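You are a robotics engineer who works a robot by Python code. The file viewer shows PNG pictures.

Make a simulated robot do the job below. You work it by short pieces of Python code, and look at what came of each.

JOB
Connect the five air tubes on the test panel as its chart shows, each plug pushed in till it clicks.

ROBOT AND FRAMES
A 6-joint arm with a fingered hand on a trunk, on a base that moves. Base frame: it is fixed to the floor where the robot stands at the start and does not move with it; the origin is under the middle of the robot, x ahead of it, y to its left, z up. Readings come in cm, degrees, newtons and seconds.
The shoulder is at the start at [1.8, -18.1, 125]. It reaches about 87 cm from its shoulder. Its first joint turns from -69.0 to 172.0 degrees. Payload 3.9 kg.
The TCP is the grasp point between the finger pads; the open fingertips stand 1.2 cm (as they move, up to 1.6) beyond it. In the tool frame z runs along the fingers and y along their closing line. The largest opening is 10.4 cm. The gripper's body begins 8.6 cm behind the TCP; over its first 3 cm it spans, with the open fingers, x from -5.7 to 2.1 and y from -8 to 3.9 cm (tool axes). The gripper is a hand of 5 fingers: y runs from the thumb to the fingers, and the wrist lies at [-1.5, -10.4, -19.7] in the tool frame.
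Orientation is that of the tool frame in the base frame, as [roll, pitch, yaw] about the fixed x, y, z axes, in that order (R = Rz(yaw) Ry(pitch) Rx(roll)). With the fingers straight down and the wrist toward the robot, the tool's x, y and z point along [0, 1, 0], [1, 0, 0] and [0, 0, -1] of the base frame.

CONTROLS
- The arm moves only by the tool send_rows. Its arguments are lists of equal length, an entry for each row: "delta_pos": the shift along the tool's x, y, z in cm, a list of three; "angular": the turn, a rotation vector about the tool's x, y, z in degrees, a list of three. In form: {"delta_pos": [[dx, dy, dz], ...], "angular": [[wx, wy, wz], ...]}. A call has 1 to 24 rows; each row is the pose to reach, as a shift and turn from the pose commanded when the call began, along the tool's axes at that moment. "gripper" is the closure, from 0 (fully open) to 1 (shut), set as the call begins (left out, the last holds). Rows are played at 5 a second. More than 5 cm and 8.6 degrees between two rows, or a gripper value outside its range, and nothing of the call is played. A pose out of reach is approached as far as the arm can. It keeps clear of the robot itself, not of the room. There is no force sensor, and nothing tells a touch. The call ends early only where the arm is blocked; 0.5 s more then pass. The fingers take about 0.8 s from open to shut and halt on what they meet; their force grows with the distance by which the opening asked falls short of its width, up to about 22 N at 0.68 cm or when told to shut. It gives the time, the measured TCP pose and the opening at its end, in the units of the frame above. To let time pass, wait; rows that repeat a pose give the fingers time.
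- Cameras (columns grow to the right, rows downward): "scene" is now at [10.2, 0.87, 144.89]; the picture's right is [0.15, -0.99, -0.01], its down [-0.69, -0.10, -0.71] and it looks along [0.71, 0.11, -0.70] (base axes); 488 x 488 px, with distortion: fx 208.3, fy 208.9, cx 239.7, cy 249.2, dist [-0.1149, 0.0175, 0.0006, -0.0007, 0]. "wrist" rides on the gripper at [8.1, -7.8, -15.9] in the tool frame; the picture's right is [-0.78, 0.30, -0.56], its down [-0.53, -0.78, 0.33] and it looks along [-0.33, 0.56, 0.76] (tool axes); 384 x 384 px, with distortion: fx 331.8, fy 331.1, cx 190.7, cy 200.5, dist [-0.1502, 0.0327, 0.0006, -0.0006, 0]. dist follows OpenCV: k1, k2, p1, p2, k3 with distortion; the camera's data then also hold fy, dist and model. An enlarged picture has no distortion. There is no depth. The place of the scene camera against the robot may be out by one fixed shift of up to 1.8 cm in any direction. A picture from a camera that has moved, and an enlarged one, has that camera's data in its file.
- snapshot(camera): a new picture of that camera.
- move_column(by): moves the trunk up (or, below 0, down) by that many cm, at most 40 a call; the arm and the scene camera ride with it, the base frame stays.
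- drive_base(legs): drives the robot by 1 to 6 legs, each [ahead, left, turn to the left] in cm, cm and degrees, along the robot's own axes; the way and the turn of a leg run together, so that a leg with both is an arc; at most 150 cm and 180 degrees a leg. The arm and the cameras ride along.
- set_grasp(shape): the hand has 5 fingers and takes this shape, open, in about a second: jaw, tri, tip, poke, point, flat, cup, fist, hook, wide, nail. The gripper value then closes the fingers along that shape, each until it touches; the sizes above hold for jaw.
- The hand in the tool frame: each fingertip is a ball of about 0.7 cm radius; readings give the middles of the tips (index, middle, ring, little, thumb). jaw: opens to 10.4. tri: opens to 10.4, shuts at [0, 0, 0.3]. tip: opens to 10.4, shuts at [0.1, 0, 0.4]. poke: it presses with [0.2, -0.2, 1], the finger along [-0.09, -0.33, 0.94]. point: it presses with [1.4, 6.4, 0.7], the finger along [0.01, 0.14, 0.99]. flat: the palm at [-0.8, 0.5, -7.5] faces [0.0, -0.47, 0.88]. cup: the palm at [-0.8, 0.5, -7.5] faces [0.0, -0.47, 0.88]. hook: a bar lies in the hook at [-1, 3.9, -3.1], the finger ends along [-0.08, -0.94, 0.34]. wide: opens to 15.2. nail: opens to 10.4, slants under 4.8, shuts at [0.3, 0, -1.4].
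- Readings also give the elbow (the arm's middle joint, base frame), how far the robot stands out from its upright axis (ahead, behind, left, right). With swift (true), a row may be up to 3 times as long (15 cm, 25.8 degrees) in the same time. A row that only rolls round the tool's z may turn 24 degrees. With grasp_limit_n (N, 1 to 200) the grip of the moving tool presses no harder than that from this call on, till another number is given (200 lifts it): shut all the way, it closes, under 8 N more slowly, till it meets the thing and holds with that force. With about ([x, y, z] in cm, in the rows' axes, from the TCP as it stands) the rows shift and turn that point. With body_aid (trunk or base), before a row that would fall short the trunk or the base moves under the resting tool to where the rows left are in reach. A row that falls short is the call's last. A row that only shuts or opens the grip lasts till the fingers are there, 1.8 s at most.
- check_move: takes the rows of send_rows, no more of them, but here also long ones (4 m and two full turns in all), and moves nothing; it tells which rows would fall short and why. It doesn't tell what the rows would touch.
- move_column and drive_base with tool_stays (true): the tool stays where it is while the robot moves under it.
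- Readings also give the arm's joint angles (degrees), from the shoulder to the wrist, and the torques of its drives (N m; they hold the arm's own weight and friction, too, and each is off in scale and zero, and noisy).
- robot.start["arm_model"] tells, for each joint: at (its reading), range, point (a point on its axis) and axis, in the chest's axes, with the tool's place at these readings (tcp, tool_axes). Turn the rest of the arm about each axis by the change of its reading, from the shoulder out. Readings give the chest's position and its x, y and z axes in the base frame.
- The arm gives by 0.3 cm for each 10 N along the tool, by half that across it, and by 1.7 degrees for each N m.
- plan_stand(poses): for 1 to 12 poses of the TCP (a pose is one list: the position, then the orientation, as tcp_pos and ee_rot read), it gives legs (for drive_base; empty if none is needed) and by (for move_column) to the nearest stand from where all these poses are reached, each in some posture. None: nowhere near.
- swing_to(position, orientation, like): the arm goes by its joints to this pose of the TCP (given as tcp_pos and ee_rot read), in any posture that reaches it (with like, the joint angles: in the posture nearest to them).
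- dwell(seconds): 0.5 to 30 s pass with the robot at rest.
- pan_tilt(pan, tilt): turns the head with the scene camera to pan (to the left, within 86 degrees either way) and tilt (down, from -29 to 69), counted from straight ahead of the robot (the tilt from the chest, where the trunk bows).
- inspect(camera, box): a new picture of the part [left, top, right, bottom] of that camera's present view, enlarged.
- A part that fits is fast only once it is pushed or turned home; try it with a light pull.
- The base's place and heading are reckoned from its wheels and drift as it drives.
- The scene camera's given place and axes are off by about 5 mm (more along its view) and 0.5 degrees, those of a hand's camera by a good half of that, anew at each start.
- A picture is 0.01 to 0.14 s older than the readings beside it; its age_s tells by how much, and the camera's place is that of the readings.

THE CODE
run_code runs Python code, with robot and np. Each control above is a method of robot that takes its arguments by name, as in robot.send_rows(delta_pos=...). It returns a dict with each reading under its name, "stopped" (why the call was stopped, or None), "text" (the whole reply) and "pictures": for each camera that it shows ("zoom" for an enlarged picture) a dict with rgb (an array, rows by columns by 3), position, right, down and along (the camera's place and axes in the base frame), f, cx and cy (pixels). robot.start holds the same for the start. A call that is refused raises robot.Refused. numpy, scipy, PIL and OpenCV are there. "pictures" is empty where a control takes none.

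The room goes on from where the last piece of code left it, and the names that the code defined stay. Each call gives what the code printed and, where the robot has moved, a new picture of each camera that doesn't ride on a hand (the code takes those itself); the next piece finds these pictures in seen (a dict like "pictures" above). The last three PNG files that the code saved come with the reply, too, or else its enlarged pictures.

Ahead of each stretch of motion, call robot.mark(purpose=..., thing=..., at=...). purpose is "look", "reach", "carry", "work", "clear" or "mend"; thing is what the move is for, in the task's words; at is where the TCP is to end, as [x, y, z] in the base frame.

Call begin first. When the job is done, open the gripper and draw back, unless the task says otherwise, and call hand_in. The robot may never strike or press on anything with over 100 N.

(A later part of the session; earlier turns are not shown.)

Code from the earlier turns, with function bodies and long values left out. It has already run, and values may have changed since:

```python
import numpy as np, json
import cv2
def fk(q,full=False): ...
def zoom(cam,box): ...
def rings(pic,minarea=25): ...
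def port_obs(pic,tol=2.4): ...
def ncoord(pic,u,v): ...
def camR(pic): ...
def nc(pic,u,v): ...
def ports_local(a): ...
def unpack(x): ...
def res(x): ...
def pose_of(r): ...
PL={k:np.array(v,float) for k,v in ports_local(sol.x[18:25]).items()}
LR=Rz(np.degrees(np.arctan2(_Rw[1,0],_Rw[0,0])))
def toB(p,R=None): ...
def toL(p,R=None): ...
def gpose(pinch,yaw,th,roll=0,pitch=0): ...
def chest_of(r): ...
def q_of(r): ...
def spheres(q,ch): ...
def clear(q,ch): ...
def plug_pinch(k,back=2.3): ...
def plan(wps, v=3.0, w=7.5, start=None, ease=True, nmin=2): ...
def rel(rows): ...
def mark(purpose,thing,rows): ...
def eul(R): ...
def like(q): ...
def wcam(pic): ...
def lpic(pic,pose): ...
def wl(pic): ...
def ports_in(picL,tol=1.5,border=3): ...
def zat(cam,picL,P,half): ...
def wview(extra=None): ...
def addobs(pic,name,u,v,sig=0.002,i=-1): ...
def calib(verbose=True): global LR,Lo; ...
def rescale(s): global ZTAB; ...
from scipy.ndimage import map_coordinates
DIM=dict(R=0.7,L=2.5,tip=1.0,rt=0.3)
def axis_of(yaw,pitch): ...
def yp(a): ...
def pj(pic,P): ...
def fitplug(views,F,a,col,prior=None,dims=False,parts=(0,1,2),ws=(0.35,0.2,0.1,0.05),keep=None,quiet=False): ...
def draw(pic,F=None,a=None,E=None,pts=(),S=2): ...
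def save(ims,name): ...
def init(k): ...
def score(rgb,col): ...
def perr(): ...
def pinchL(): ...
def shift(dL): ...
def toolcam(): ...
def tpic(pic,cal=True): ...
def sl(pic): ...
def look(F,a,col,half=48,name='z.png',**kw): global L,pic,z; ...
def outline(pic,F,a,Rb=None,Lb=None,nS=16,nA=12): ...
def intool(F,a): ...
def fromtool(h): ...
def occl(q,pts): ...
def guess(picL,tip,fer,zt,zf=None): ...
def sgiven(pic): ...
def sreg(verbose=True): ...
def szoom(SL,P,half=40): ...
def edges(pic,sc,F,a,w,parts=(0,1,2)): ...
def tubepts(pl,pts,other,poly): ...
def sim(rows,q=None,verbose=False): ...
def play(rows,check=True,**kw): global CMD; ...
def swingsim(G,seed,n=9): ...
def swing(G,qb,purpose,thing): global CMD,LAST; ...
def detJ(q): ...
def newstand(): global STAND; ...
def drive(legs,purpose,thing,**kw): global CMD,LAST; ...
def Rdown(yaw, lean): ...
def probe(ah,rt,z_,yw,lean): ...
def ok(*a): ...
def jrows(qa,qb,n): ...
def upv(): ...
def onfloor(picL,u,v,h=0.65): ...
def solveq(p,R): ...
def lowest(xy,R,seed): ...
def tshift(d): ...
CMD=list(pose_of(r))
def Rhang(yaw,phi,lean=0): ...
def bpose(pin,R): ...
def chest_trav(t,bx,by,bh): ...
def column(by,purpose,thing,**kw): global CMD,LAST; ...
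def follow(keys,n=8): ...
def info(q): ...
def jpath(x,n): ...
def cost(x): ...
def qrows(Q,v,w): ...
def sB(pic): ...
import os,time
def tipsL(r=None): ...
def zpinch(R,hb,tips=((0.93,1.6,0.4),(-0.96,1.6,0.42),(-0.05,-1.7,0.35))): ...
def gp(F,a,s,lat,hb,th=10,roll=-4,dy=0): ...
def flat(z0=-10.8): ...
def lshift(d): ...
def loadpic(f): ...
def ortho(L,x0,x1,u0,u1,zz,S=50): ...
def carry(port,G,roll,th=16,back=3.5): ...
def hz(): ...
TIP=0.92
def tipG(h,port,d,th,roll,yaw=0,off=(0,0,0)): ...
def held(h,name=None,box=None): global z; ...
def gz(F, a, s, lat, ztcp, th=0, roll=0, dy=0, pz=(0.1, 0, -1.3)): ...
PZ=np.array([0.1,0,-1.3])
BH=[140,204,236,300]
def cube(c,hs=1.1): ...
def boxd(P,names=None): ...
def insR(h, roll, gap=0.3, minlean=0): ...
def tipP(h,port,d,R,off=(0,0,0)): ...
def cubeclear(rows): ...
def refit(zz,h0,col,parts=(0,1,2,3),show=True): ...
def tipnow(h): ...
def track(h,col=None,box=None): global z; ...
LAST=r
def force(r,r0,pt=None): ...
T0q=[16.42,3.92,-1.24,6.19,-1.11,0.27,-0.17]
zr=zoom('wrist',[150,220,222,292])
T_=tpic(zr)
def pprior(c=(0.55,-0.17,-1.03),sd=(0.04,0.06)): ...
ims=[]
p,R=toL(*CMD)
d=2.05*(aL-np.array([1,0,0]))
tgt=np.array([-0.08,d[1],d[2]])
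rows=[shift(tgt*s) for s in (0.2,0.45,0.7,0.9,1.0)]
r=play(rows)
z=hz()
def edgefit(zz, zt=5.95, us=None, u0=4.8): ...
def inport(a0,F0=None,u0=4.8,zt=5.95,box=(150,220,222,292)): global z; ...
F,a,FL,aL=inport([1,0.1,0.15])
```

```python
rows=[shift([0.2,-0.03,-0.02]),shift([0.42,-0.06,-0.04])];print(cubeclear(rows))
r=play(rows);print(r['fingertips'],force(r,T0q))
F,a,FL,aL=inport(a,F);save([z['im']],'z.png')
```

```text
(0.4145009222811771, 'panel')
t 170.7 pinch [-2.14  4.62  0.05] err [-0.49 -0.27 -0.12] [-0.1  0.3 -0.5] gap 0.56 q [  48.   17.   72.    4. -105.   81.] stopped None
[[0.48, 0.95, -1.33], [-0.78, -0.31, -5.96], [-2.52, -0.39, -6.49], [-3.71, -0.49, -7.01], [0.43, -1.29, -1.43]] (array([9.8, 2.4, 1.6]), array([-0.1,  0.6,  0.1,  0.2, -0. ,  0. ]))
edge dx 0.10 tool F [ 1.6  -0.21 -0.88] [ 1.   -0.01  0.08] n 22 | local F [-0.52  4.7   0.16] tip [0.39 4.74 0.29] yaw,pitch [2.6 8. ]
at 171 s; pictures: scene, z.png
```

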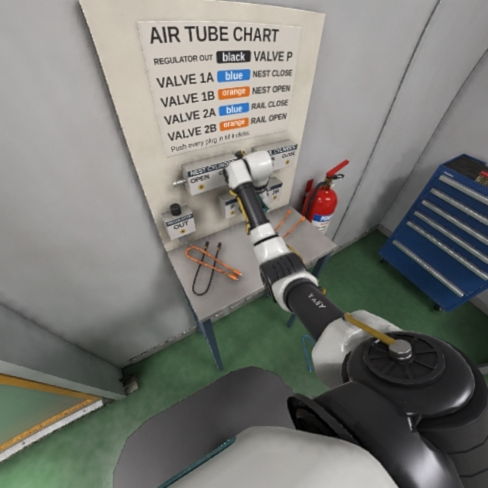

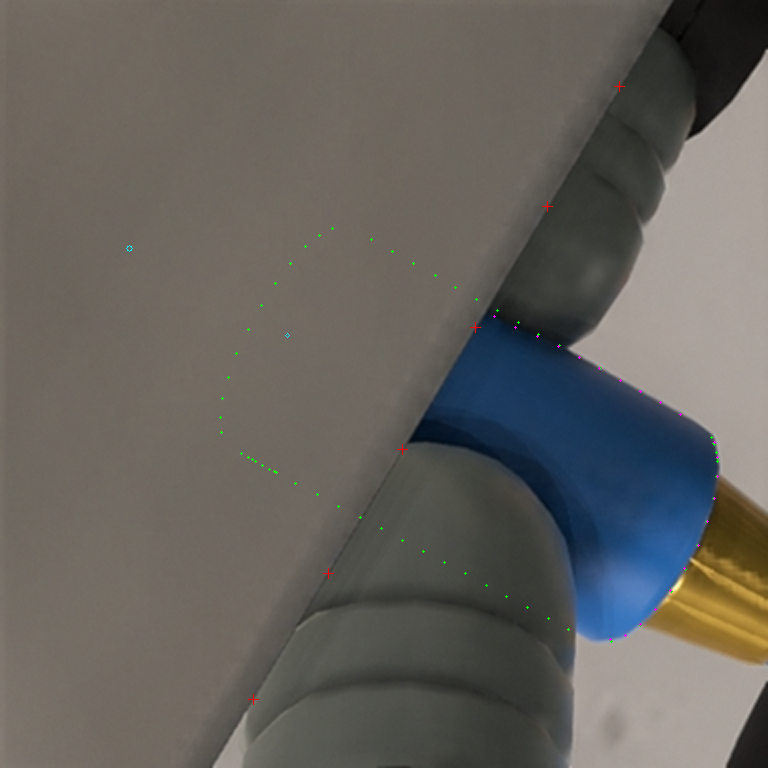

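```python
r=play([shift([-0.38,-0.05,-0.05])]);print(force(r,T0q));F,a,FL,aL=inport(a,F);zA=z['im']
r=play([shift([0,-0.03,-0.3])]);print(force(r,T0q));F,a,FL,aL=inport(a,F);save([zA,z['im']],'z.png')
```

```text
t 171.8 pinch [-2.18  4.63  0.05] err [-0.16 -0.21 -0.07] [ 0.   0.2 -0.3] gap 0.6 q [  47.   17.   73.    5. -105.   81.] stopped None
(array([4. , 2.1, 1. ]), array([-0.3,  0.7,  0.2,  0.2, -0. ,  0. ]))
edge dx 0.07 tool F [ 1.67 -0.18 -0.87] [1.   0.01 0.07] n 22 | local F [-0.54  4.79  0.07] tip [0.37 4.81 0.19] yaw,pitch [1.4 7.9]
t 172.7 pinch [-1.99  4.61  0.02] err [ 0.04 -0.2   0.2 ] [-0.1  0.  -0.3] gap 0.56 q [  47.   17.   73.    5. -105.   81.] stopped None
(array([ 2.3, -0.4, -2.1]), array([ 0.2,  0.3, -0.1,  0.1, -0. ,  0. ]))
edge dx 0.05 tool F [ 1.66 -0.23 -0.92] [1.   0.04 0.04] n 22 | local F [-0.51  4.87  0.17] tip [0.4  4.86 0.32] yaw,pitch [-0.5  9.2]
at 173 s; pictures: scene, z.png
```

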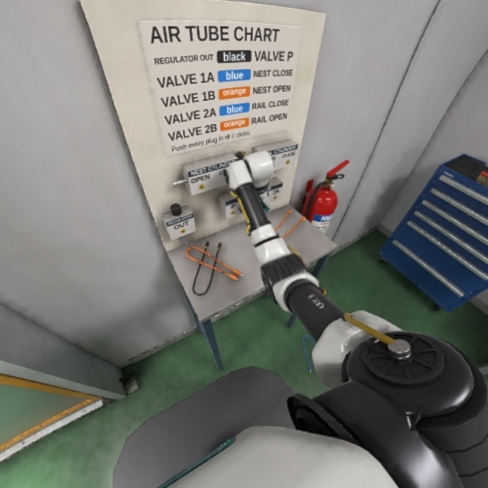

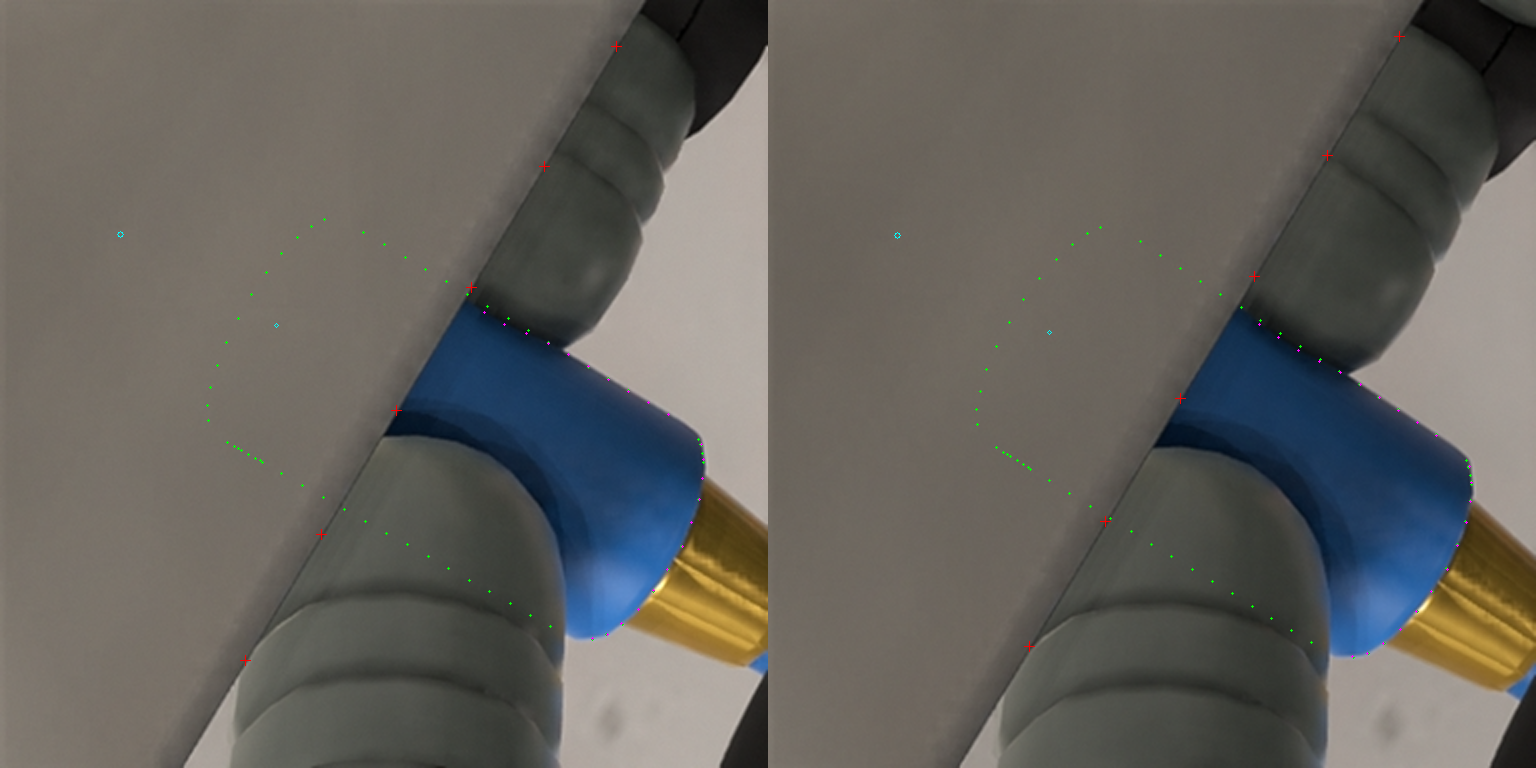

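```python
ims=[]
r=play([shift([0.35,0,0.14]),shift([0.8,0,0.16])],grasp_limit_n=18);print(r['fingertips'],force(r,T0q));F,a,FL,aL=inport(a,F);ims.append(z['im'])
if FL[0]<-0.25:
    r=play([shift([0.4,0,0])]);print(r['fingertips'],force(r,T0q));F,a,FL,aL=inport(a,F);ims.append(z['im'])
f=force(r,T0q)[0]
r=play([shift([-min(0.9,f[0]/20),0,0])]);print(r['fingertips'],force(r,T0q));F,a,FL,aL=inport(a,F);ims.append(z['im'])
save([cv2.resize(i,None,fx=0.75,fy=0.75) for i in ims],'z.png')
```

```text
t 173.5 pinch [-1.77  4.43 -0.02] err [-0.55 -0.39 -0.  ] [-0.1  0.5 -0.4] gap 0.6 q [  48.   17.   70.    4. -104.   81.] stopped None
[[0.38, 0.91, -1.4], [-0.78, -0.31, -5.96], [-2.52, -0.39, -6.49], [-3.71, -0.49, -7.01], [0.24, -1.29, -1.51]] (array([12.2,  0.1,  0.1]), array([-0.1, -0.2,  0.1, -0.1,  0. , -0. ]))
edge dx -0.03 tool F [ 1.42 -0.24 -0.93] [ 1.   -0.03  0.06] n 19 | local F [-0.51  4.72  0.12] tip [0.4  4.77 0.26] yaw,pitch [3.  9.3]
t 173.9 pinch [-1.54  4.61  0.01] err [-0.71 -0.21  0.03] [-0.2  0.3 -0.4] gap 0.61 q [  49.   17.   69.    4. -104.   80.] stopped None
[[0.38, 0.91, -1.4], [-0.78, -0.31, -5.96], [-2.52, -0.39, -6.49], [-3.71, -0.49, -7.01], [0.09, -1.32, -1.56]] (array([15.6, -0.3, -0.3]), array([-0.1, -0.3,  0. , -0.1,  0. , -0. ]))
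edge dx 0.00 tool F [ 1.18 -0.27 -0.93] [ 1.   -0.05  0.06] n 14 | local F [-0.54  4.79 -0.03] tip [0.36 4.86 0.13] yaw,pitch [ 4.3 10.2]
t 174.4 pinch [-1.79  4.51 -0.04] err [-0.19 -0.3  -0.02] [-0.1  0.2 -0.3] gap 0.61 q [  48.   17.   71.    4. -105.   81.] stopped None
[[0.38, 0.91, -1.4], [-0.78, -0.31, -5.96], [-2.52, -0.39, -6.49], [-3.71, -0.49, -7.01], [0.16, -1.23, -1.68]] (array([ 5.8,  0.8, -0.1]), array([-0.3,  0.4,  0.3,  0.1, -0. ,  0. ]))
edge dx 0.05 tool F [ 1.26 -0.23 -0.89] [ 1.   -0.03  0.07] n 17 | local F [-0.53  4.7   0.1 ] tip [0.37 4.75 0.25] yaw,pitch [3.4 9.2]
at 174 s; pictures: scene, z.png
```

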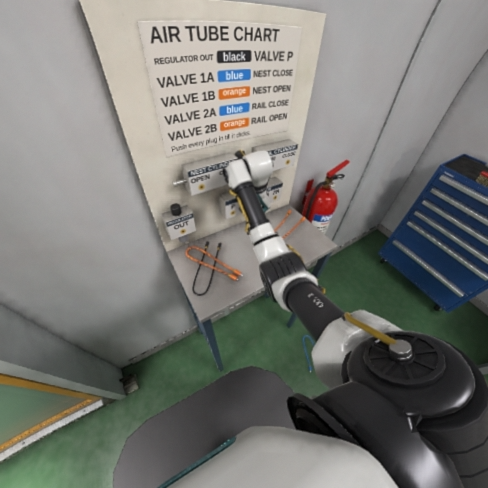

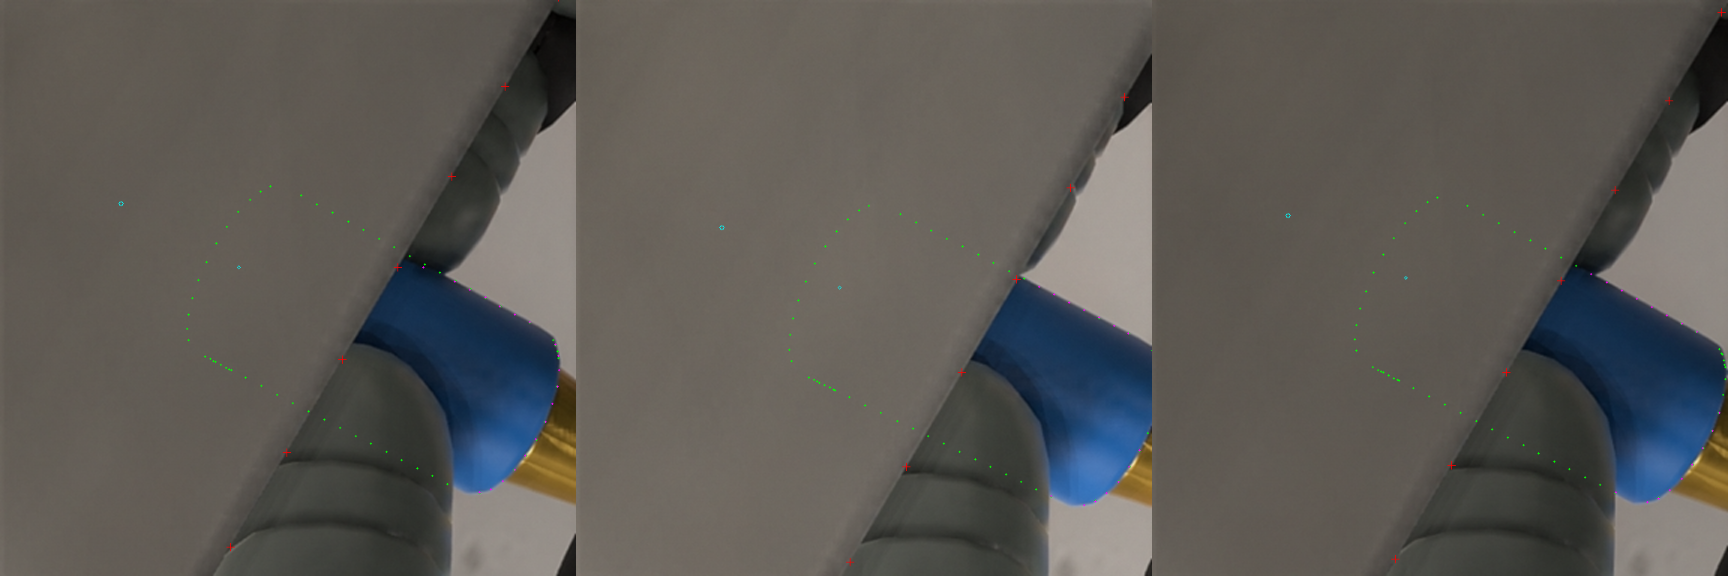

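```python
fs=sorted(f for f in os.listdir('pics') if f.endswith('_zoom.png'))[-18:]
for f in fs:
    zr=loadpic(f)
    if zr['rgb'].shape[0]!=384: continue
    z=wl(zr);dx=edgefit(z);z['position']=z['position']+[dx,0,0];T_=tpic(zr)
    U=pj(z,np.array([[0,3.8,5.95],[0,5.8,5.95]]));n_=np.array([U[1,1]-U[0,1],U[0,0]-U[1,0]]);n_/=np.linalg.norm(n_);best=None
    for a0 in ([1,-0.2,-0.1],[1,0,0.05]):
      for s0 in (0.8,1.25):
        a0=np.array(a0)/np.linalg.norm(a0);c=np.array([0.55,-0.17,-1.05])
        F_,a_=fitplug([T_],c+s0*a0,a0,'b',prior=pprior(c),parts=(0,1,2,3),ws=(0.3,0.15,0.08,0.04),keep=lambda vi,q:(q[2]-U[0])@n_>4,quiet=True)
        E=fitplug.E[0];O=[pj(T_,o) for o in outline(T_,F_,a_)];n=sum(abs((O[i][j]-m)@nn)<1.0 for i,j,m,nn in E)
        if best is None or n>best[0]: best=(n,F_,a_)
    n,F_,a_=best
    Rt=camR(z)@camR(T_).T;pt=z['position']-Rt@T_['position'];FL_=pt+Rt@F_;aL_=Rt@a_
    print(f,n,'dx %.2f'%dx,'rear',(FL_-DIM['L']*aL_).round(2),'F',FL_.round(2),'tip',(FL_+TIP*aL_).round(2),np.round(yp(aL_),1))
```

```text
567_zoom.png 41 dx -0.01 rear [-3.58  4.53 -0.83] F [-1.38  4.72 -0.11] tip [-0.51  4.8   0.18] [ 5. 18.]
571_zoom.png 20 dx 0.24 rear [-3.    4.39 -1.82] F [-1.54  4.58 -0.04] tip [-0.96  4.65  0.67] [ 7.4 50.5]
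576_zoom.png 23 dx 0.23 rear [-2.96  4.38 -1.67] F [-1.39  4.6   0.02] tip [-0.76  4.68  0.68] [ 7.9 46.6]
583_zoom.png 20 dx 0.05 rear [-2.9   4.33 -1.26] F [-0.85  4.74 -0.27] tip [-0.03  4.9   0.13] [11.2 25.4]
585_zoom.png 18 dx 0.05 rear [-2.91  4.33 -1.26] F [-0.83  4.72 -0.32] tip [0.   4.87 0.05] [10.5 23.9]
587_zoom.png 21 dx 0.05 rear [-2.88  4.88 -0.13] F [-0.6   4.94  0.25] tip [0.31 4.96 0.41] [1.4 9.6]
589_zoom.png 20 dx 0.05 rear [-2.89  4.89 -0.12] F [-0.59  4.91  0.19] tip [0.32 4.92 0.32] [0.6 7.7]
591_zoom.png 19 dx 0.10 rear [-2.8   4.6  -0.15] F [-0.51  4.7   0.18] tip [0.4  4.74 0.3 ] [2.6 8. ]
594_zoom.png 19 dx 0.07 rear [-2.83  4.74 -0.22] F [-0.53  4.79  0.1 ] tip [0.38 4.82 0.22] [1.5 7.9]
596_zoom.png 19 dx 0.05 rear [-2.81  4.89 -0.25] F [-0.52  4.86  0.11] tip [0.38 4.86 0.26] [-0.6  9. ]
599_zoom.png 18 dx -0.03 rear [-2.79  4.6  -0.26] F [-0.51  4.72  0.12] tip [0.4  4.77 0.27] [3.  9.3]
601_zoom.png 15 dx 0.00 rear [-2.82  4.62 -0.45] F [-0.55  4.79 -0.04] tip [0.36 4.86 0.12] [ 4.2 10.1]
code23:20: RuntimeWarning: invalid value encountered in arccos
  v=pic['position']-F;vr=v-(v@a)*a;d=np.linalg.norm(vr);e1=vr/d;e2=np.cross(a,e1);ph=np.arccos(Rb/d)
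code34:5: RuntimeWarning: invalid value encountered in arccos
  v=pic['position']-F;vr=v-(v@a)*a;d=np.linalg.norm(vr);e1=vr/d;e2=np.cross(a,e1);ph=np.arccos(Rb/d)
603_zoom.png 17 dx 0.05 rear [-4.31  4.66  0.95] F [-2.08  4.6   0.3 ] tip [-1.2   4.58  0.04] [ -1.5 -16.2]
at 174 s; pictures: none, as the robot has not moved
```

```python
BP=(156,224,236,304);ims=[]
r=play([shift([0.05,0.03,0.2]),shift([0.1,0.06,0.42]),shift([0.1,0.06,0.42])],grasp_limit_n=10);print(r['fingertips'],force(r,T0q));F,a,FL,aL=inport(a,F,box=BP);ims.append(z['im'])
save(ims,'z.png')
```

```text
t 175.5 pinch [-1.69  4.48  0.32] err [-0.19 -0.39 -0.08] [ 0.   0.5 -0.6] gap 0.53 q [  48.   17.   71.    4. -105.   81.] stopped None
[[0.23, 0.86, -1.32], [-0.78, -0.31, -5.96], [-2.52, -0.39, -6.49], [-3.71, -0.49, -7.01], [0.25, -1.21, -1.52]] (array([5.6, 3.2, 2.3]), array([ 0.1,  0.2, -0.1,  0.1, -0. ,  0. ]))
edge dx -0.05 tool F [ 1.27 -0.19 -0.83] [0.99 0.   0.14] n 22 | local F [-0.52  4.8   0.21] tip [0.39 4.86 0.28] yaw,pitch [3.5 4.4]
at 176 s; pictures: scene, z.png
```

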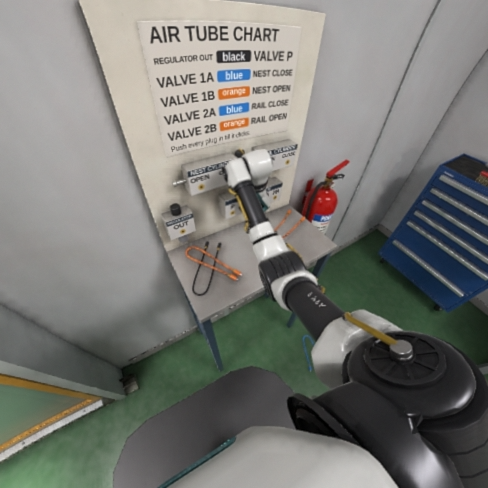

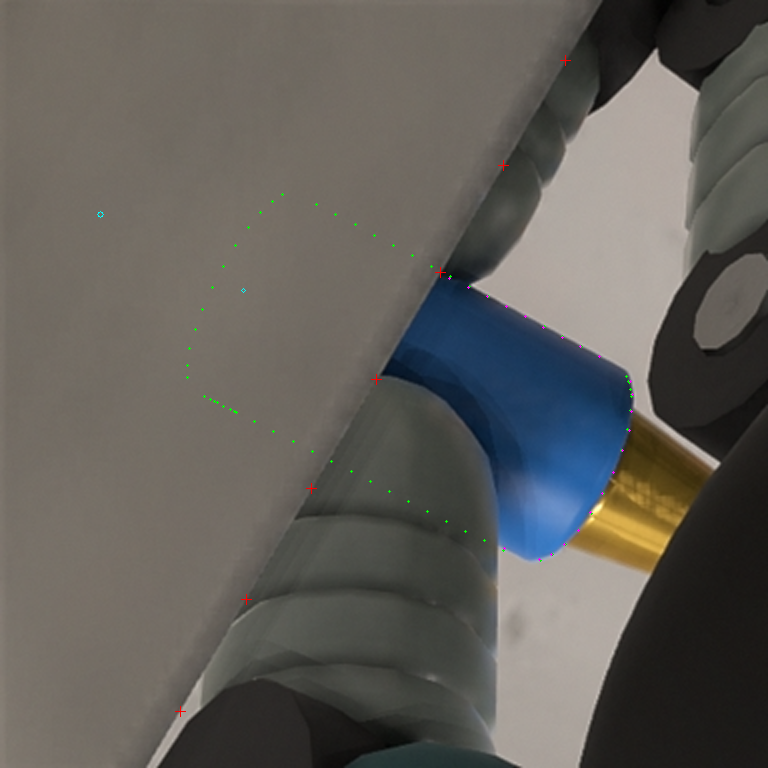

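```python
ims=[]
r=play([shift([-0.3,-0.08,-0.12]),shift([-0.62,-0.1,-0.15])]);print(r['fingertips'],force(r,T0q));F,a,FL,aL=inport(a,F,box=BP);ims.append(z['im'])
save(ims,'z.png')
```

```text
t 176.2 pinch [-1.99  4.49  0.2 ] err [ 0.14 -0.28 -0.05] [ 0.   0.2 -0.3] gap 0.52 q [  47.   18.   73.    5. -106.   81.] stopped None
[[0.45, 0.9, -1.28], [-0.78, -0.31, -5.96], [-2.52, -0.39, -6.49], [-3.71, -0.49, -7.01], [0.32, -1.31, -1.55]] (array([-3.4,  1.2,  1.1]), array([-0.3,  0.5,  0.2,  0.1,  0. ,  0. ]))
edge dx 0.06 tool F [ 1.48 -0.23 -0.87] [1.   0.02 0.08] n 22 | local F [-0.49  4.79  0.3 ] tip [0.42 4.82 0.42] yaw,pitch [1.5 7.4]
at 176 s; pictures: scene, z.png
```

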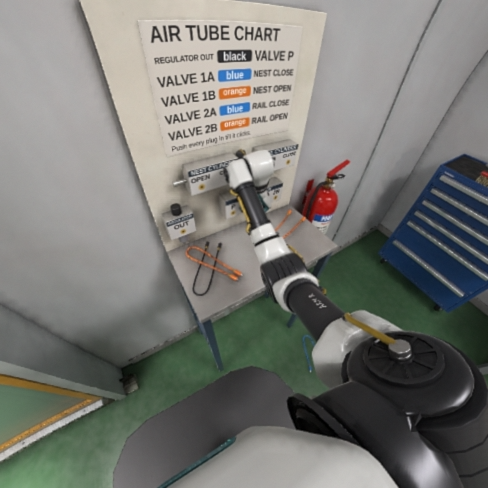

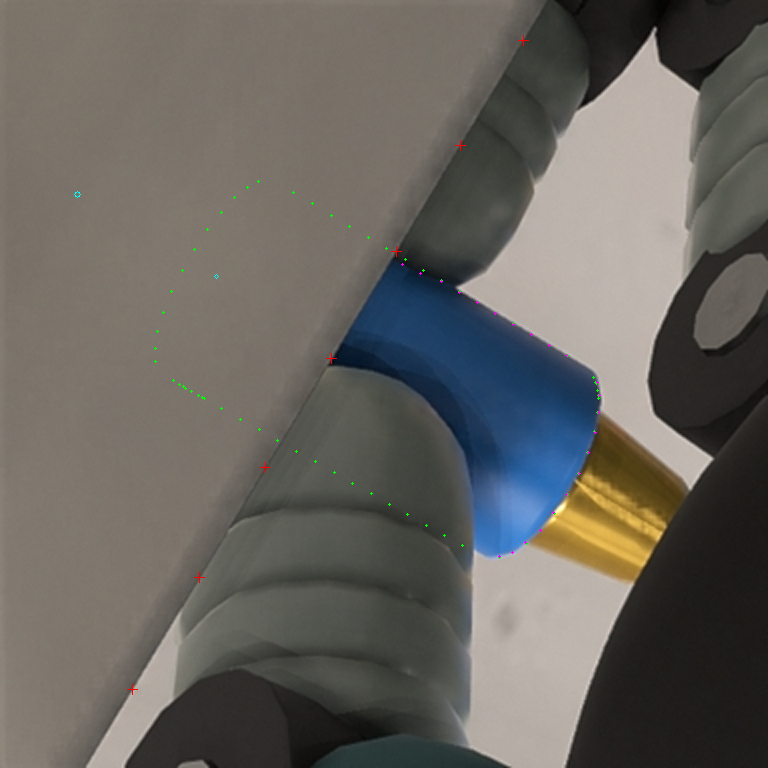

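```python
ims=[]
r=play([shift([-0.4,-0.03,-0.08])]);print(r['fingertips'],force(r,T0q));F,a,FL,aL=inport(a,F+[0.15,0,0],box=BP);ims.append(z['im'])
save(ims,'z.png')
```

```text
t 177.1 pinch [-2.59  4.39  0.21] err [-0.07 -0.35  0.04] [-0.1  0.3 -0.3] gap 0.58 q [  46.   18.   74.    5. -106.   81.] stopped None
[[0.45, 0.9, -1.28], [-0.78, -0.31, -5.96], [-2.52, -0.39, -6.49], [-3.71, -0.49, -7.01], [0.01, -1.36, -1.54]] (array([-0.2,  0.6,  0.5]), array([ 0. , -0.2, -0. , -0.1, -0. ,  0. ]))
edge dx 0.01 tool F [ 1.38 -0.34 -0.93] [ 0.99 -0.1   0.02] n 31 | local F [-1.26  4.77  0.37] tip [-0.37  4.87  0.58] yaw,pitch [ 6.3 13.3]
at 177 s; pictures: scene, z.png
```

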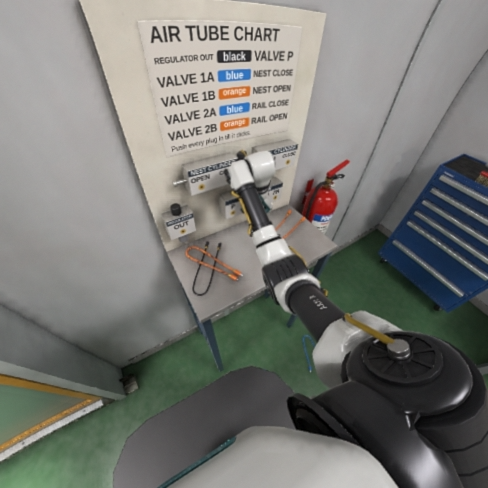

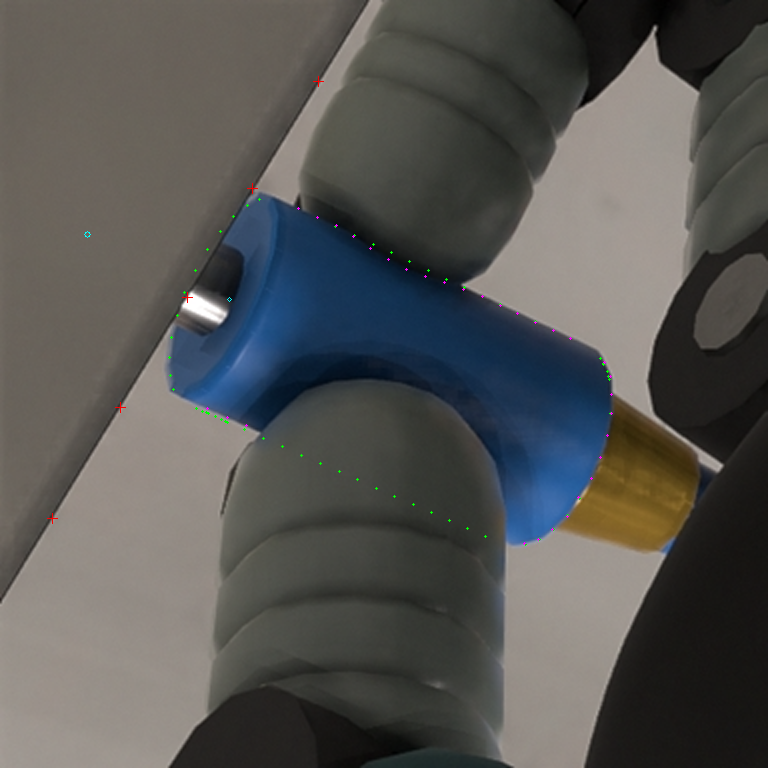

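```python
def inhand(F0,a0,col=None,box=None,zc=-1.0,sdz=0.08):
    # plug in the tool frame from one wrist picture (camera mount taken as fixed)
    global z
    zr=zoom('wrist',box or BH);T_=tpic(zr);ft=np.array(LAST['fingertips']);best=None;inhand.zr=zr
    c=np.array([(ft[0,0]+ft[4,0])/2+0.16,(ft[0,1]+ft[4,1])/2+0.02,zc])
    for da,ds in (([0,0,0],0),([0,-0.1,-0.05],0.15),([0,-0.1,-0.05],-0.15)):
        a_=np.array(a0,float)+da;a_/=np.linalg.norm(a_);F_=c+a_*(F0[0]+ds-c[0])
        F_,a_=fitplug([T_],F_,a_,col or held.col,prior=pprior(c,(0.06,sdz)),parts=(0,1,2,3),ws=(0.25,0.12,0.06,0.04),quiet=True)
        E=fitplug.E[0];O=[pj(T_,o) for o in outline(T_,F_,a_)];n=sum(abs((O[i][j]-m)@nn)<1.0 for i,j,m,nn in E)
        if best is None or n>best[0]: best=(n,F_,a_,E)
        if n>=36: break
    n,F_,a_,E=best;z=wl(zr);Rt=camR(z)@camR(T_).T;pt=z['position']-Rt@T_['position'];inhand.pose=(pt,Rt);inhand.n=n
    p,R=toL(*pose_of(LAST));pc,Rc=toL(*CMD);t_=F_+TIP*a_
    print('hand F',F_.round(2),a_.round(3),'n',n,'| tip by cam',(pt+Rt@t_).round(2),'by tcp',(p+R@t_).round(2),'by cmd',(pc+Rc@t_).round(2),np.round(yp(Rt@a_),1))
    z['im']=draw(T_,F_,a_,E);return F_,a_
rows=[shift([-0.6,0,-0.15]),shift([-1.3,0,-0.3])];mark('mend','blue air tube plug into VALVE 1A',rows);r=play(rows);print(r['fingertips'],r['joint torques'])
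F,a=inhand(F,a);save([z['im']],'z.png')
```

```text
t 178.0 pinch [-3.77  4.52 -0.09] err [ 0.06 -0.22  0.03] [-0.1  0.2 -0.3] gap 0.58 q [  44.   19.   78.    6. -108.   82.] stopped None
[[0.45, 0.9, -1.28], [-0.78, -0.31, -5.96], [-2.52, -0.39, -6.49], [-3.71, -0.49, -7.01], [0.01, -1.36, -1.54]] [15.79, 4.47, -1.4, 6.62, -1.0, 0.07, -0.14]
hand F [ 1.39 -0.33 -0.9 ] [ 0.994 -0.088  0.062] n 29 | tip by cam [-1.7   4.97  0.22] by tcp [-1.56  5.11  0.15] by cmd [-1.63  5.33  0.12] [ 6.5 10.9]
at 178 s; pictures: scene, z.png
```

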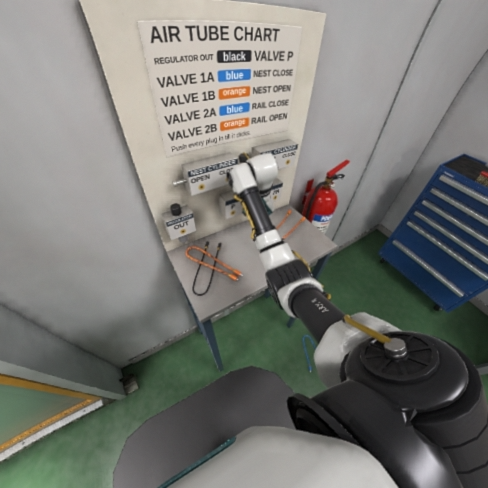

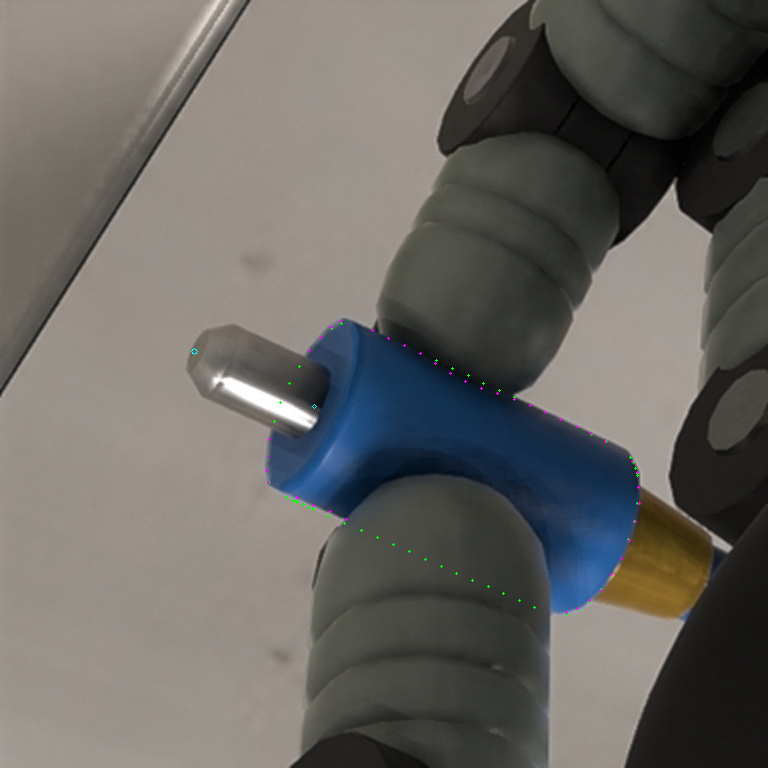

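```python
T0q=list(LAST['joint torques'])
def tipest(F,a):
    t_=F+TIP*a;pt,Rt=inhand.pose;p,R=toL(*pose_of(LAST));return 0.6*(pt+Rt@t_)+0.4*(p+R@t_)
def aim(F,a,port,x,R,off=(0,0,0)):
    # command that brings the tip to depth x on the port's axis, allowing for the present gap between command and measurement
    t_=F+TIP*a;pc,Rc=toL(*CMD);bias=tipest(F,a)-(pc+Rc@t_)
    return PL[port]+np.array([x,0,0])+np.array(off)-bias-R@t_,R
R1,m=insR((F-PZ,a),27,gap=-0.15);print('lean',m,yp(R1@a))
OFF=np.array([0,0,0.12])
rows=plan([aim(F,a,'1A',-0.5,R1,OFF)],v=0.6)+plan([aim(F,a,'1A',0.5,R1,OFF)],v=0.35,start=toB(*aim(F,a,'1A',-0.5,R1,OFF)));print(cubeclear(rows))
mark('work','blue air tube plug into VALVE 1A',rows);r=play(rows);print(r['fingertips'],force(r,T0q));F,a,FL,aL=inport(a,F,box=BP);save([z['im']],'z.png')
```

```text
lean 10.5 [-0.53  10.487]
(0.25620841714371423, 'panel')
rows 7 clear (-0.4, 'cam', 'panel') margin 8 err 0.01 maxdq 3 q2max 19 q [  48.   17.   70.    4. -105.   87.] OK
t 179.6 pinch [-1.94  4.49 -0.11] err [-0.21 -0.31  0.06] [-0.3  0.3 -0.1] gap 0.55 q [  48.   17.   70.    3. -106.   87.] stopped None
[[0.45, 0.9, -1.28], [-0.78, -0.31, -5.96], [-2.52, -0.39, -6.49], [-3.71, -0.49, -7.01], [0.01, -1.2, -1.55]] (array([ 5. , -0.6, -0.3]), array([ 0.8, -0.9, -0.6, -0.2, -0. , -0. ]))
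edge dx 0.12 tool F [ 1.22 -0.36 -0.97] [ 0.98 -0.18 -0.04] n 20 | local F [-0.79  4.77  0.06] tip [0.09 4.79 0.34] yaw,pitch [ 1.5 17.6]
at 180 s; pictures: scene, z.png
```

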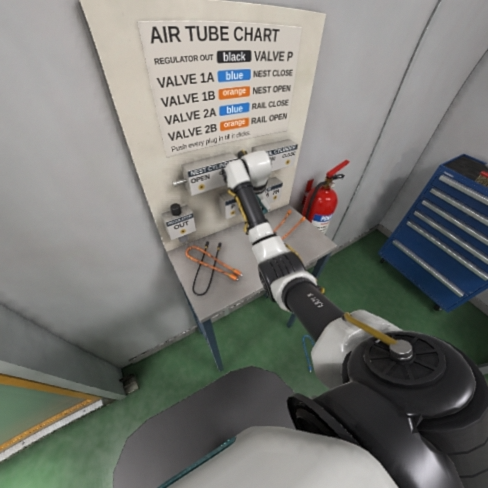

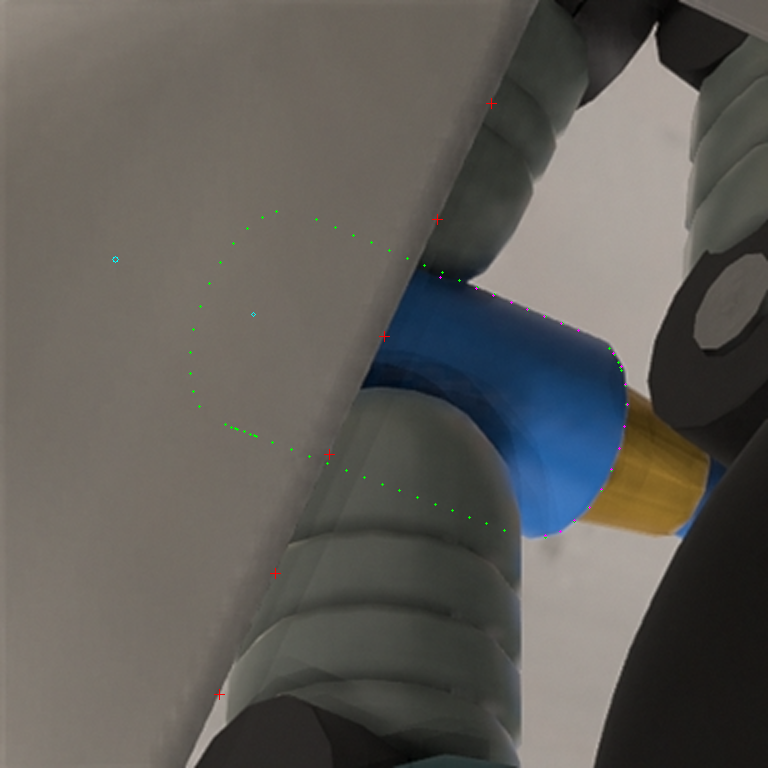

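```python
ims=[]
for k in range(3):
    r=play([shift([0.0,0.02,0.24])]);print(r['fingertips'],force(r,T0q));F,a,FL,aL=inport(a,F,box=BP);ims.append(cv2.resize(z['im'],None,fx=0.75,fy=0.75))
    if FL[0]>-0.6: break
save(ims,'z.png')
```

```text
t 180.2 pinch [-1.77  4.47 -0.02] err [-0.04 -0.36 -0.09] [-0.3  0.3 -0.1] gap 0.54 q [  48.   17.   70.    3. -106.   87.] stopped None
[[0.45, 0.9, -1.28], [-0.78, -0.31, -5.96], [-2.52, -0.39, -6.49], [-3.71, -0.49, -7.01], [0.01, -1.2, -1.55]] (array([5.1, 0.4, 2.1]), array([ 0.4, -0.1, -0.3, -0. , -0. , -0. ]))
edge dx 0.03 tool F [ 1.2  -0.34 -0.93] [ 0.99 -0.16  0.01] n 20 | local F [-0.72  4.77  0.14] tip [0.17 4.8  0.37] yaw,pitch [ 1.9 14.4]
t 180.7 pinch [-1.89  4.55  0.15] err [-0.16 -0.3  -0.16] [-0.3  0.3 -0.1] gap 0.54 q [  49.   17.   70.    3. -107.   87.] stopped None
[[0.45, 0.9, -1.28], [-0.78, -0.31, -5.96], [-2.52, -0.39, -6.49], [-3.71, -0.49, -7.01], [0.01, -1.2, -1.55]] (array([5.1, 1.3, 3.4]), array([ 0.6, -0.7, -0.5, -0.1, -0.1,  0. ]))
edge dx -0.02 tool F [ 1.18 -0.32 -0.87] [ 0.99 -0.14  0.08] n 22 | local F [-0.72  4.81  0.15] tip [0.18 4.85 0.32] yaw,pitch [ 2.3 10.6]
t 181.4 pinch [-1.8   4.61  0.36] err [-0.07 -0.25 -0.19] [-0.2  0.4 -0.2] gap 0.54 q [  49.   17.   71.    3. -107.   87.] stopped None
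[[0.45, 0.9, -1.28], [-0.78, -0.31, -5.96], [-2.52, -0.39, -6.49], [-3.71, -0.49, -7.01], [0.13, -1.15, -1.61]] (array([3.8, 2.6, 3.6]), array([ 0.5, -0.7, -0.4, -0.2, -0. ,  0. ]))
edge dx 0.13 tool F [ 1.22 -0.25 -0.79] [ 0.98 -0.07  0.16] n 22 | local F [-0.65  4.76  0.38] tip [0.26 4.77 0.44] yaw,pitch [1.  4.2]
at 181 s; pictures: scene, z.png
```

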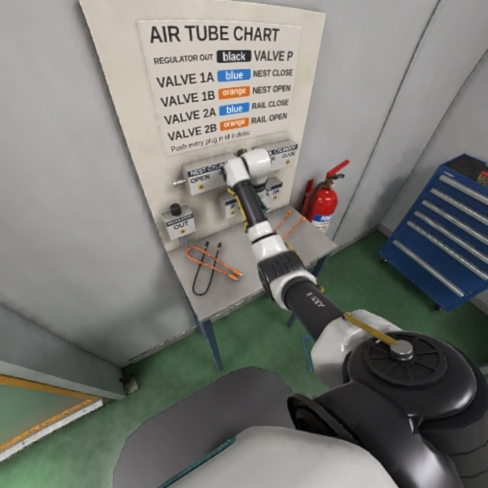

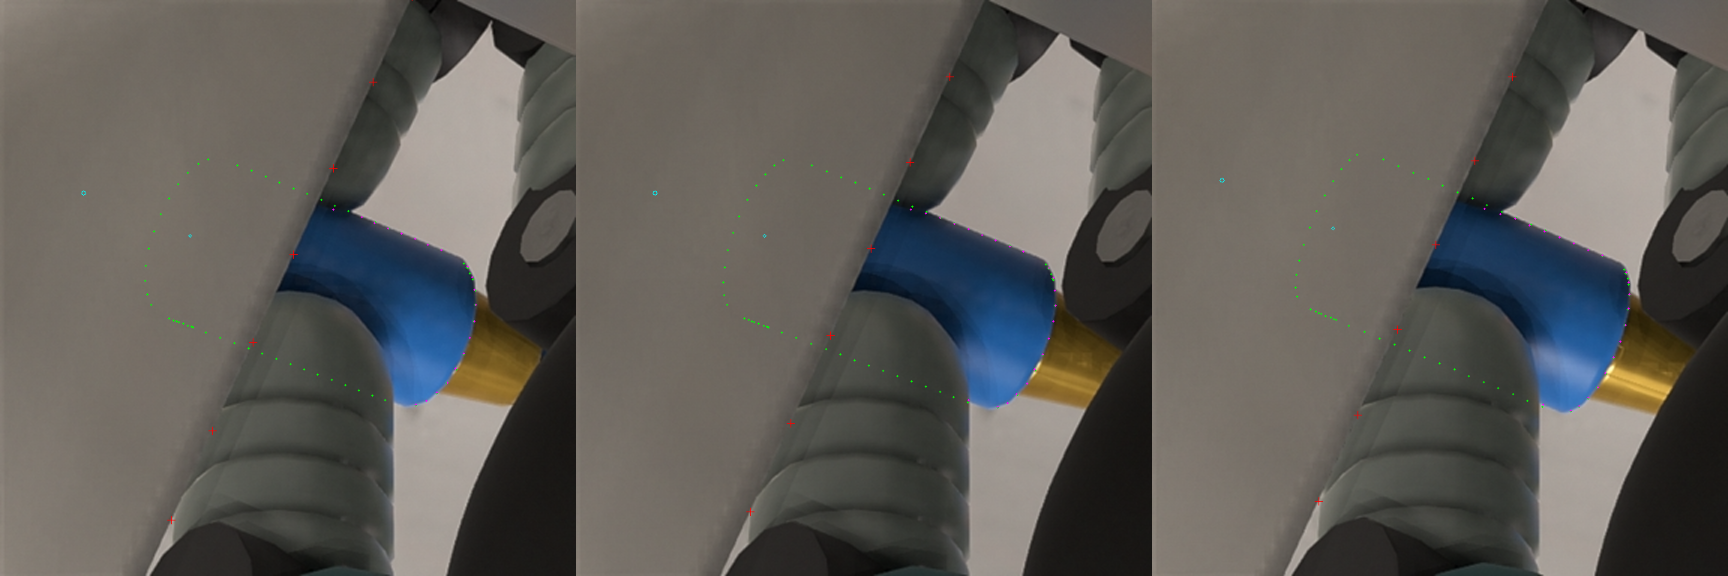

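```python
ims=[]
r=play([shift([0.2,-0.08,-0.12]),shift([0.42,-0.12,-0.2])]);print(r['fingertips'],force(r,T0q));F,a,FL,aL=inport(a,F,box=BP);ims.append(z['im'])
r=play([shift([-0.5,-0.03,-0.1])]);print(r['fingertips'],force(r,T0q));F,a,FL,aL=inport(a,F,box=BP);ims.append(z['im'])
save(ims,'z.png')
```

```text
t 182.2 pinch [-1.65  4.51  0.31] err [-0.34 -0.23 -0.04] [-0.2  0.3 -0.1] gap 0.55 q [  50.   16.   69.    3. -106.   87.] stopped None
[[0.45, 0.9, -1.28], [-0.78, -0.31, -5.96], [-2.52, -0.39, -6.49], [-3.71, -0.49, -7.01], [0.03, -1.18, -1.57]] (array([8.7, 0.7, 0.6]), array([ 0.8, -0.9, -0.6, -0.2, -0. , -0. ]))
edge dx 0.02 tool F [ 1.09 -0.32 -0.87] [ 0.99 -0.14  0.1 ] n 21 | local F [-0.58  4.65  0.29] tip [0.33 4.7  0.43] yaw,pitch [3.  9.2]
t 182.7 pinch [-1.72  4.62  0.24] err [ 0.09 -0.09 -0.01] [-0.1  0.1 -0. ] gap 0.55 q [  49.   17.   70.    3. -106.   87.] stopped None
[[0.45, 0.9, -1.28], [-0.78, -0.31, -5.96], [-2.52, -0.39, -6.49], [-3.71, -0.49, -7.01], [0.13, -1.21, -1.63]] (array([1.6, 1. , 0.2]), array([ 0.4, -0.1, -0.3,  0. , -0. ,  0. ]))
edge dx 0.03 tool F [ 1.18 -0.29 -0.83] [ 0.99 -0.09  0.11] n 22 | local F [-0.54  4.77  0.35] tip [0.38 4.78 0.48] yaw,pitch [0.9 7.8]
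at 183 s; pictures: scene, z.png
```

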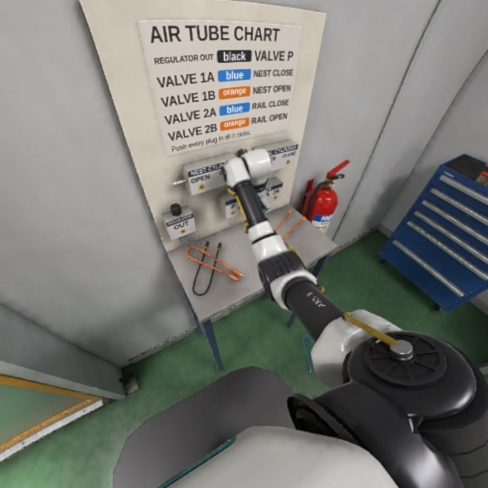

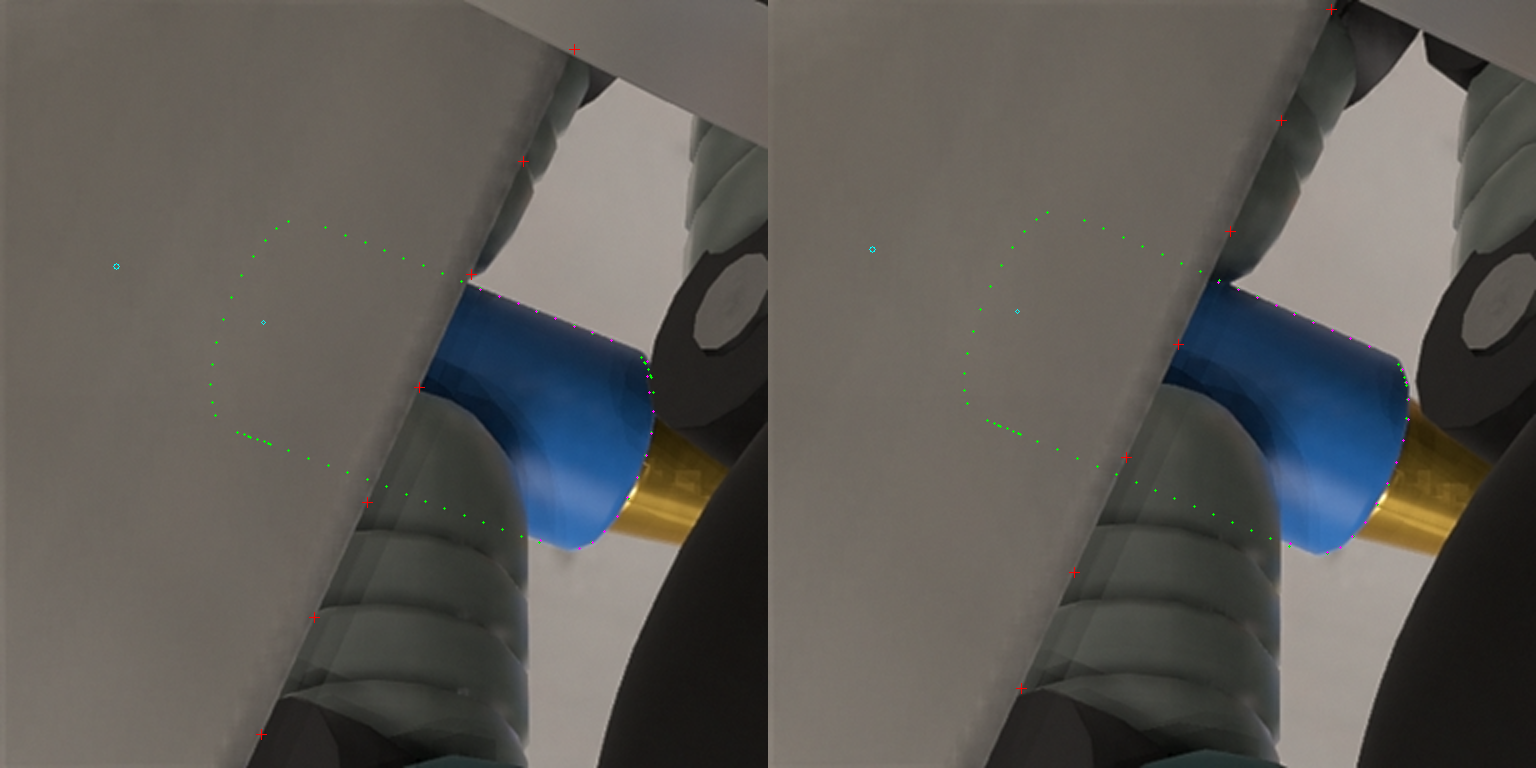

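```python
r=play([tuple(CMD)],gripper=0.83);print(r['fingertips'],force(r,T0q))
z=wl(zoom('wrist',BP));pic=robot.snapshot(camera='wrist')['pictures']['wrist']
save([draw(z),draw(wl(pic))],'z.png')
```

```text
t 184.4 pinch [-1.87  4.45  0.26] err [-0.06 -0.26  0.01] [-0.2  0.2 -0. ] gap 1.82 q [  49.   17.   71.    3. -107.   87.] stopped None
[[0.35, 1.61, -1.44], [-0.86, -0.42, -4.79], [-2.5, -0.85, -5.66], [-3.74, -0.79, -6.26], [0.27, -1.65, -1.49]] (array([0.3, 0.4, 0.3]), array([ 0.4, -0.5, -0.3, -0.1, -0.1,  0. ]))
at 184 s; pictures: scene, z.png
```

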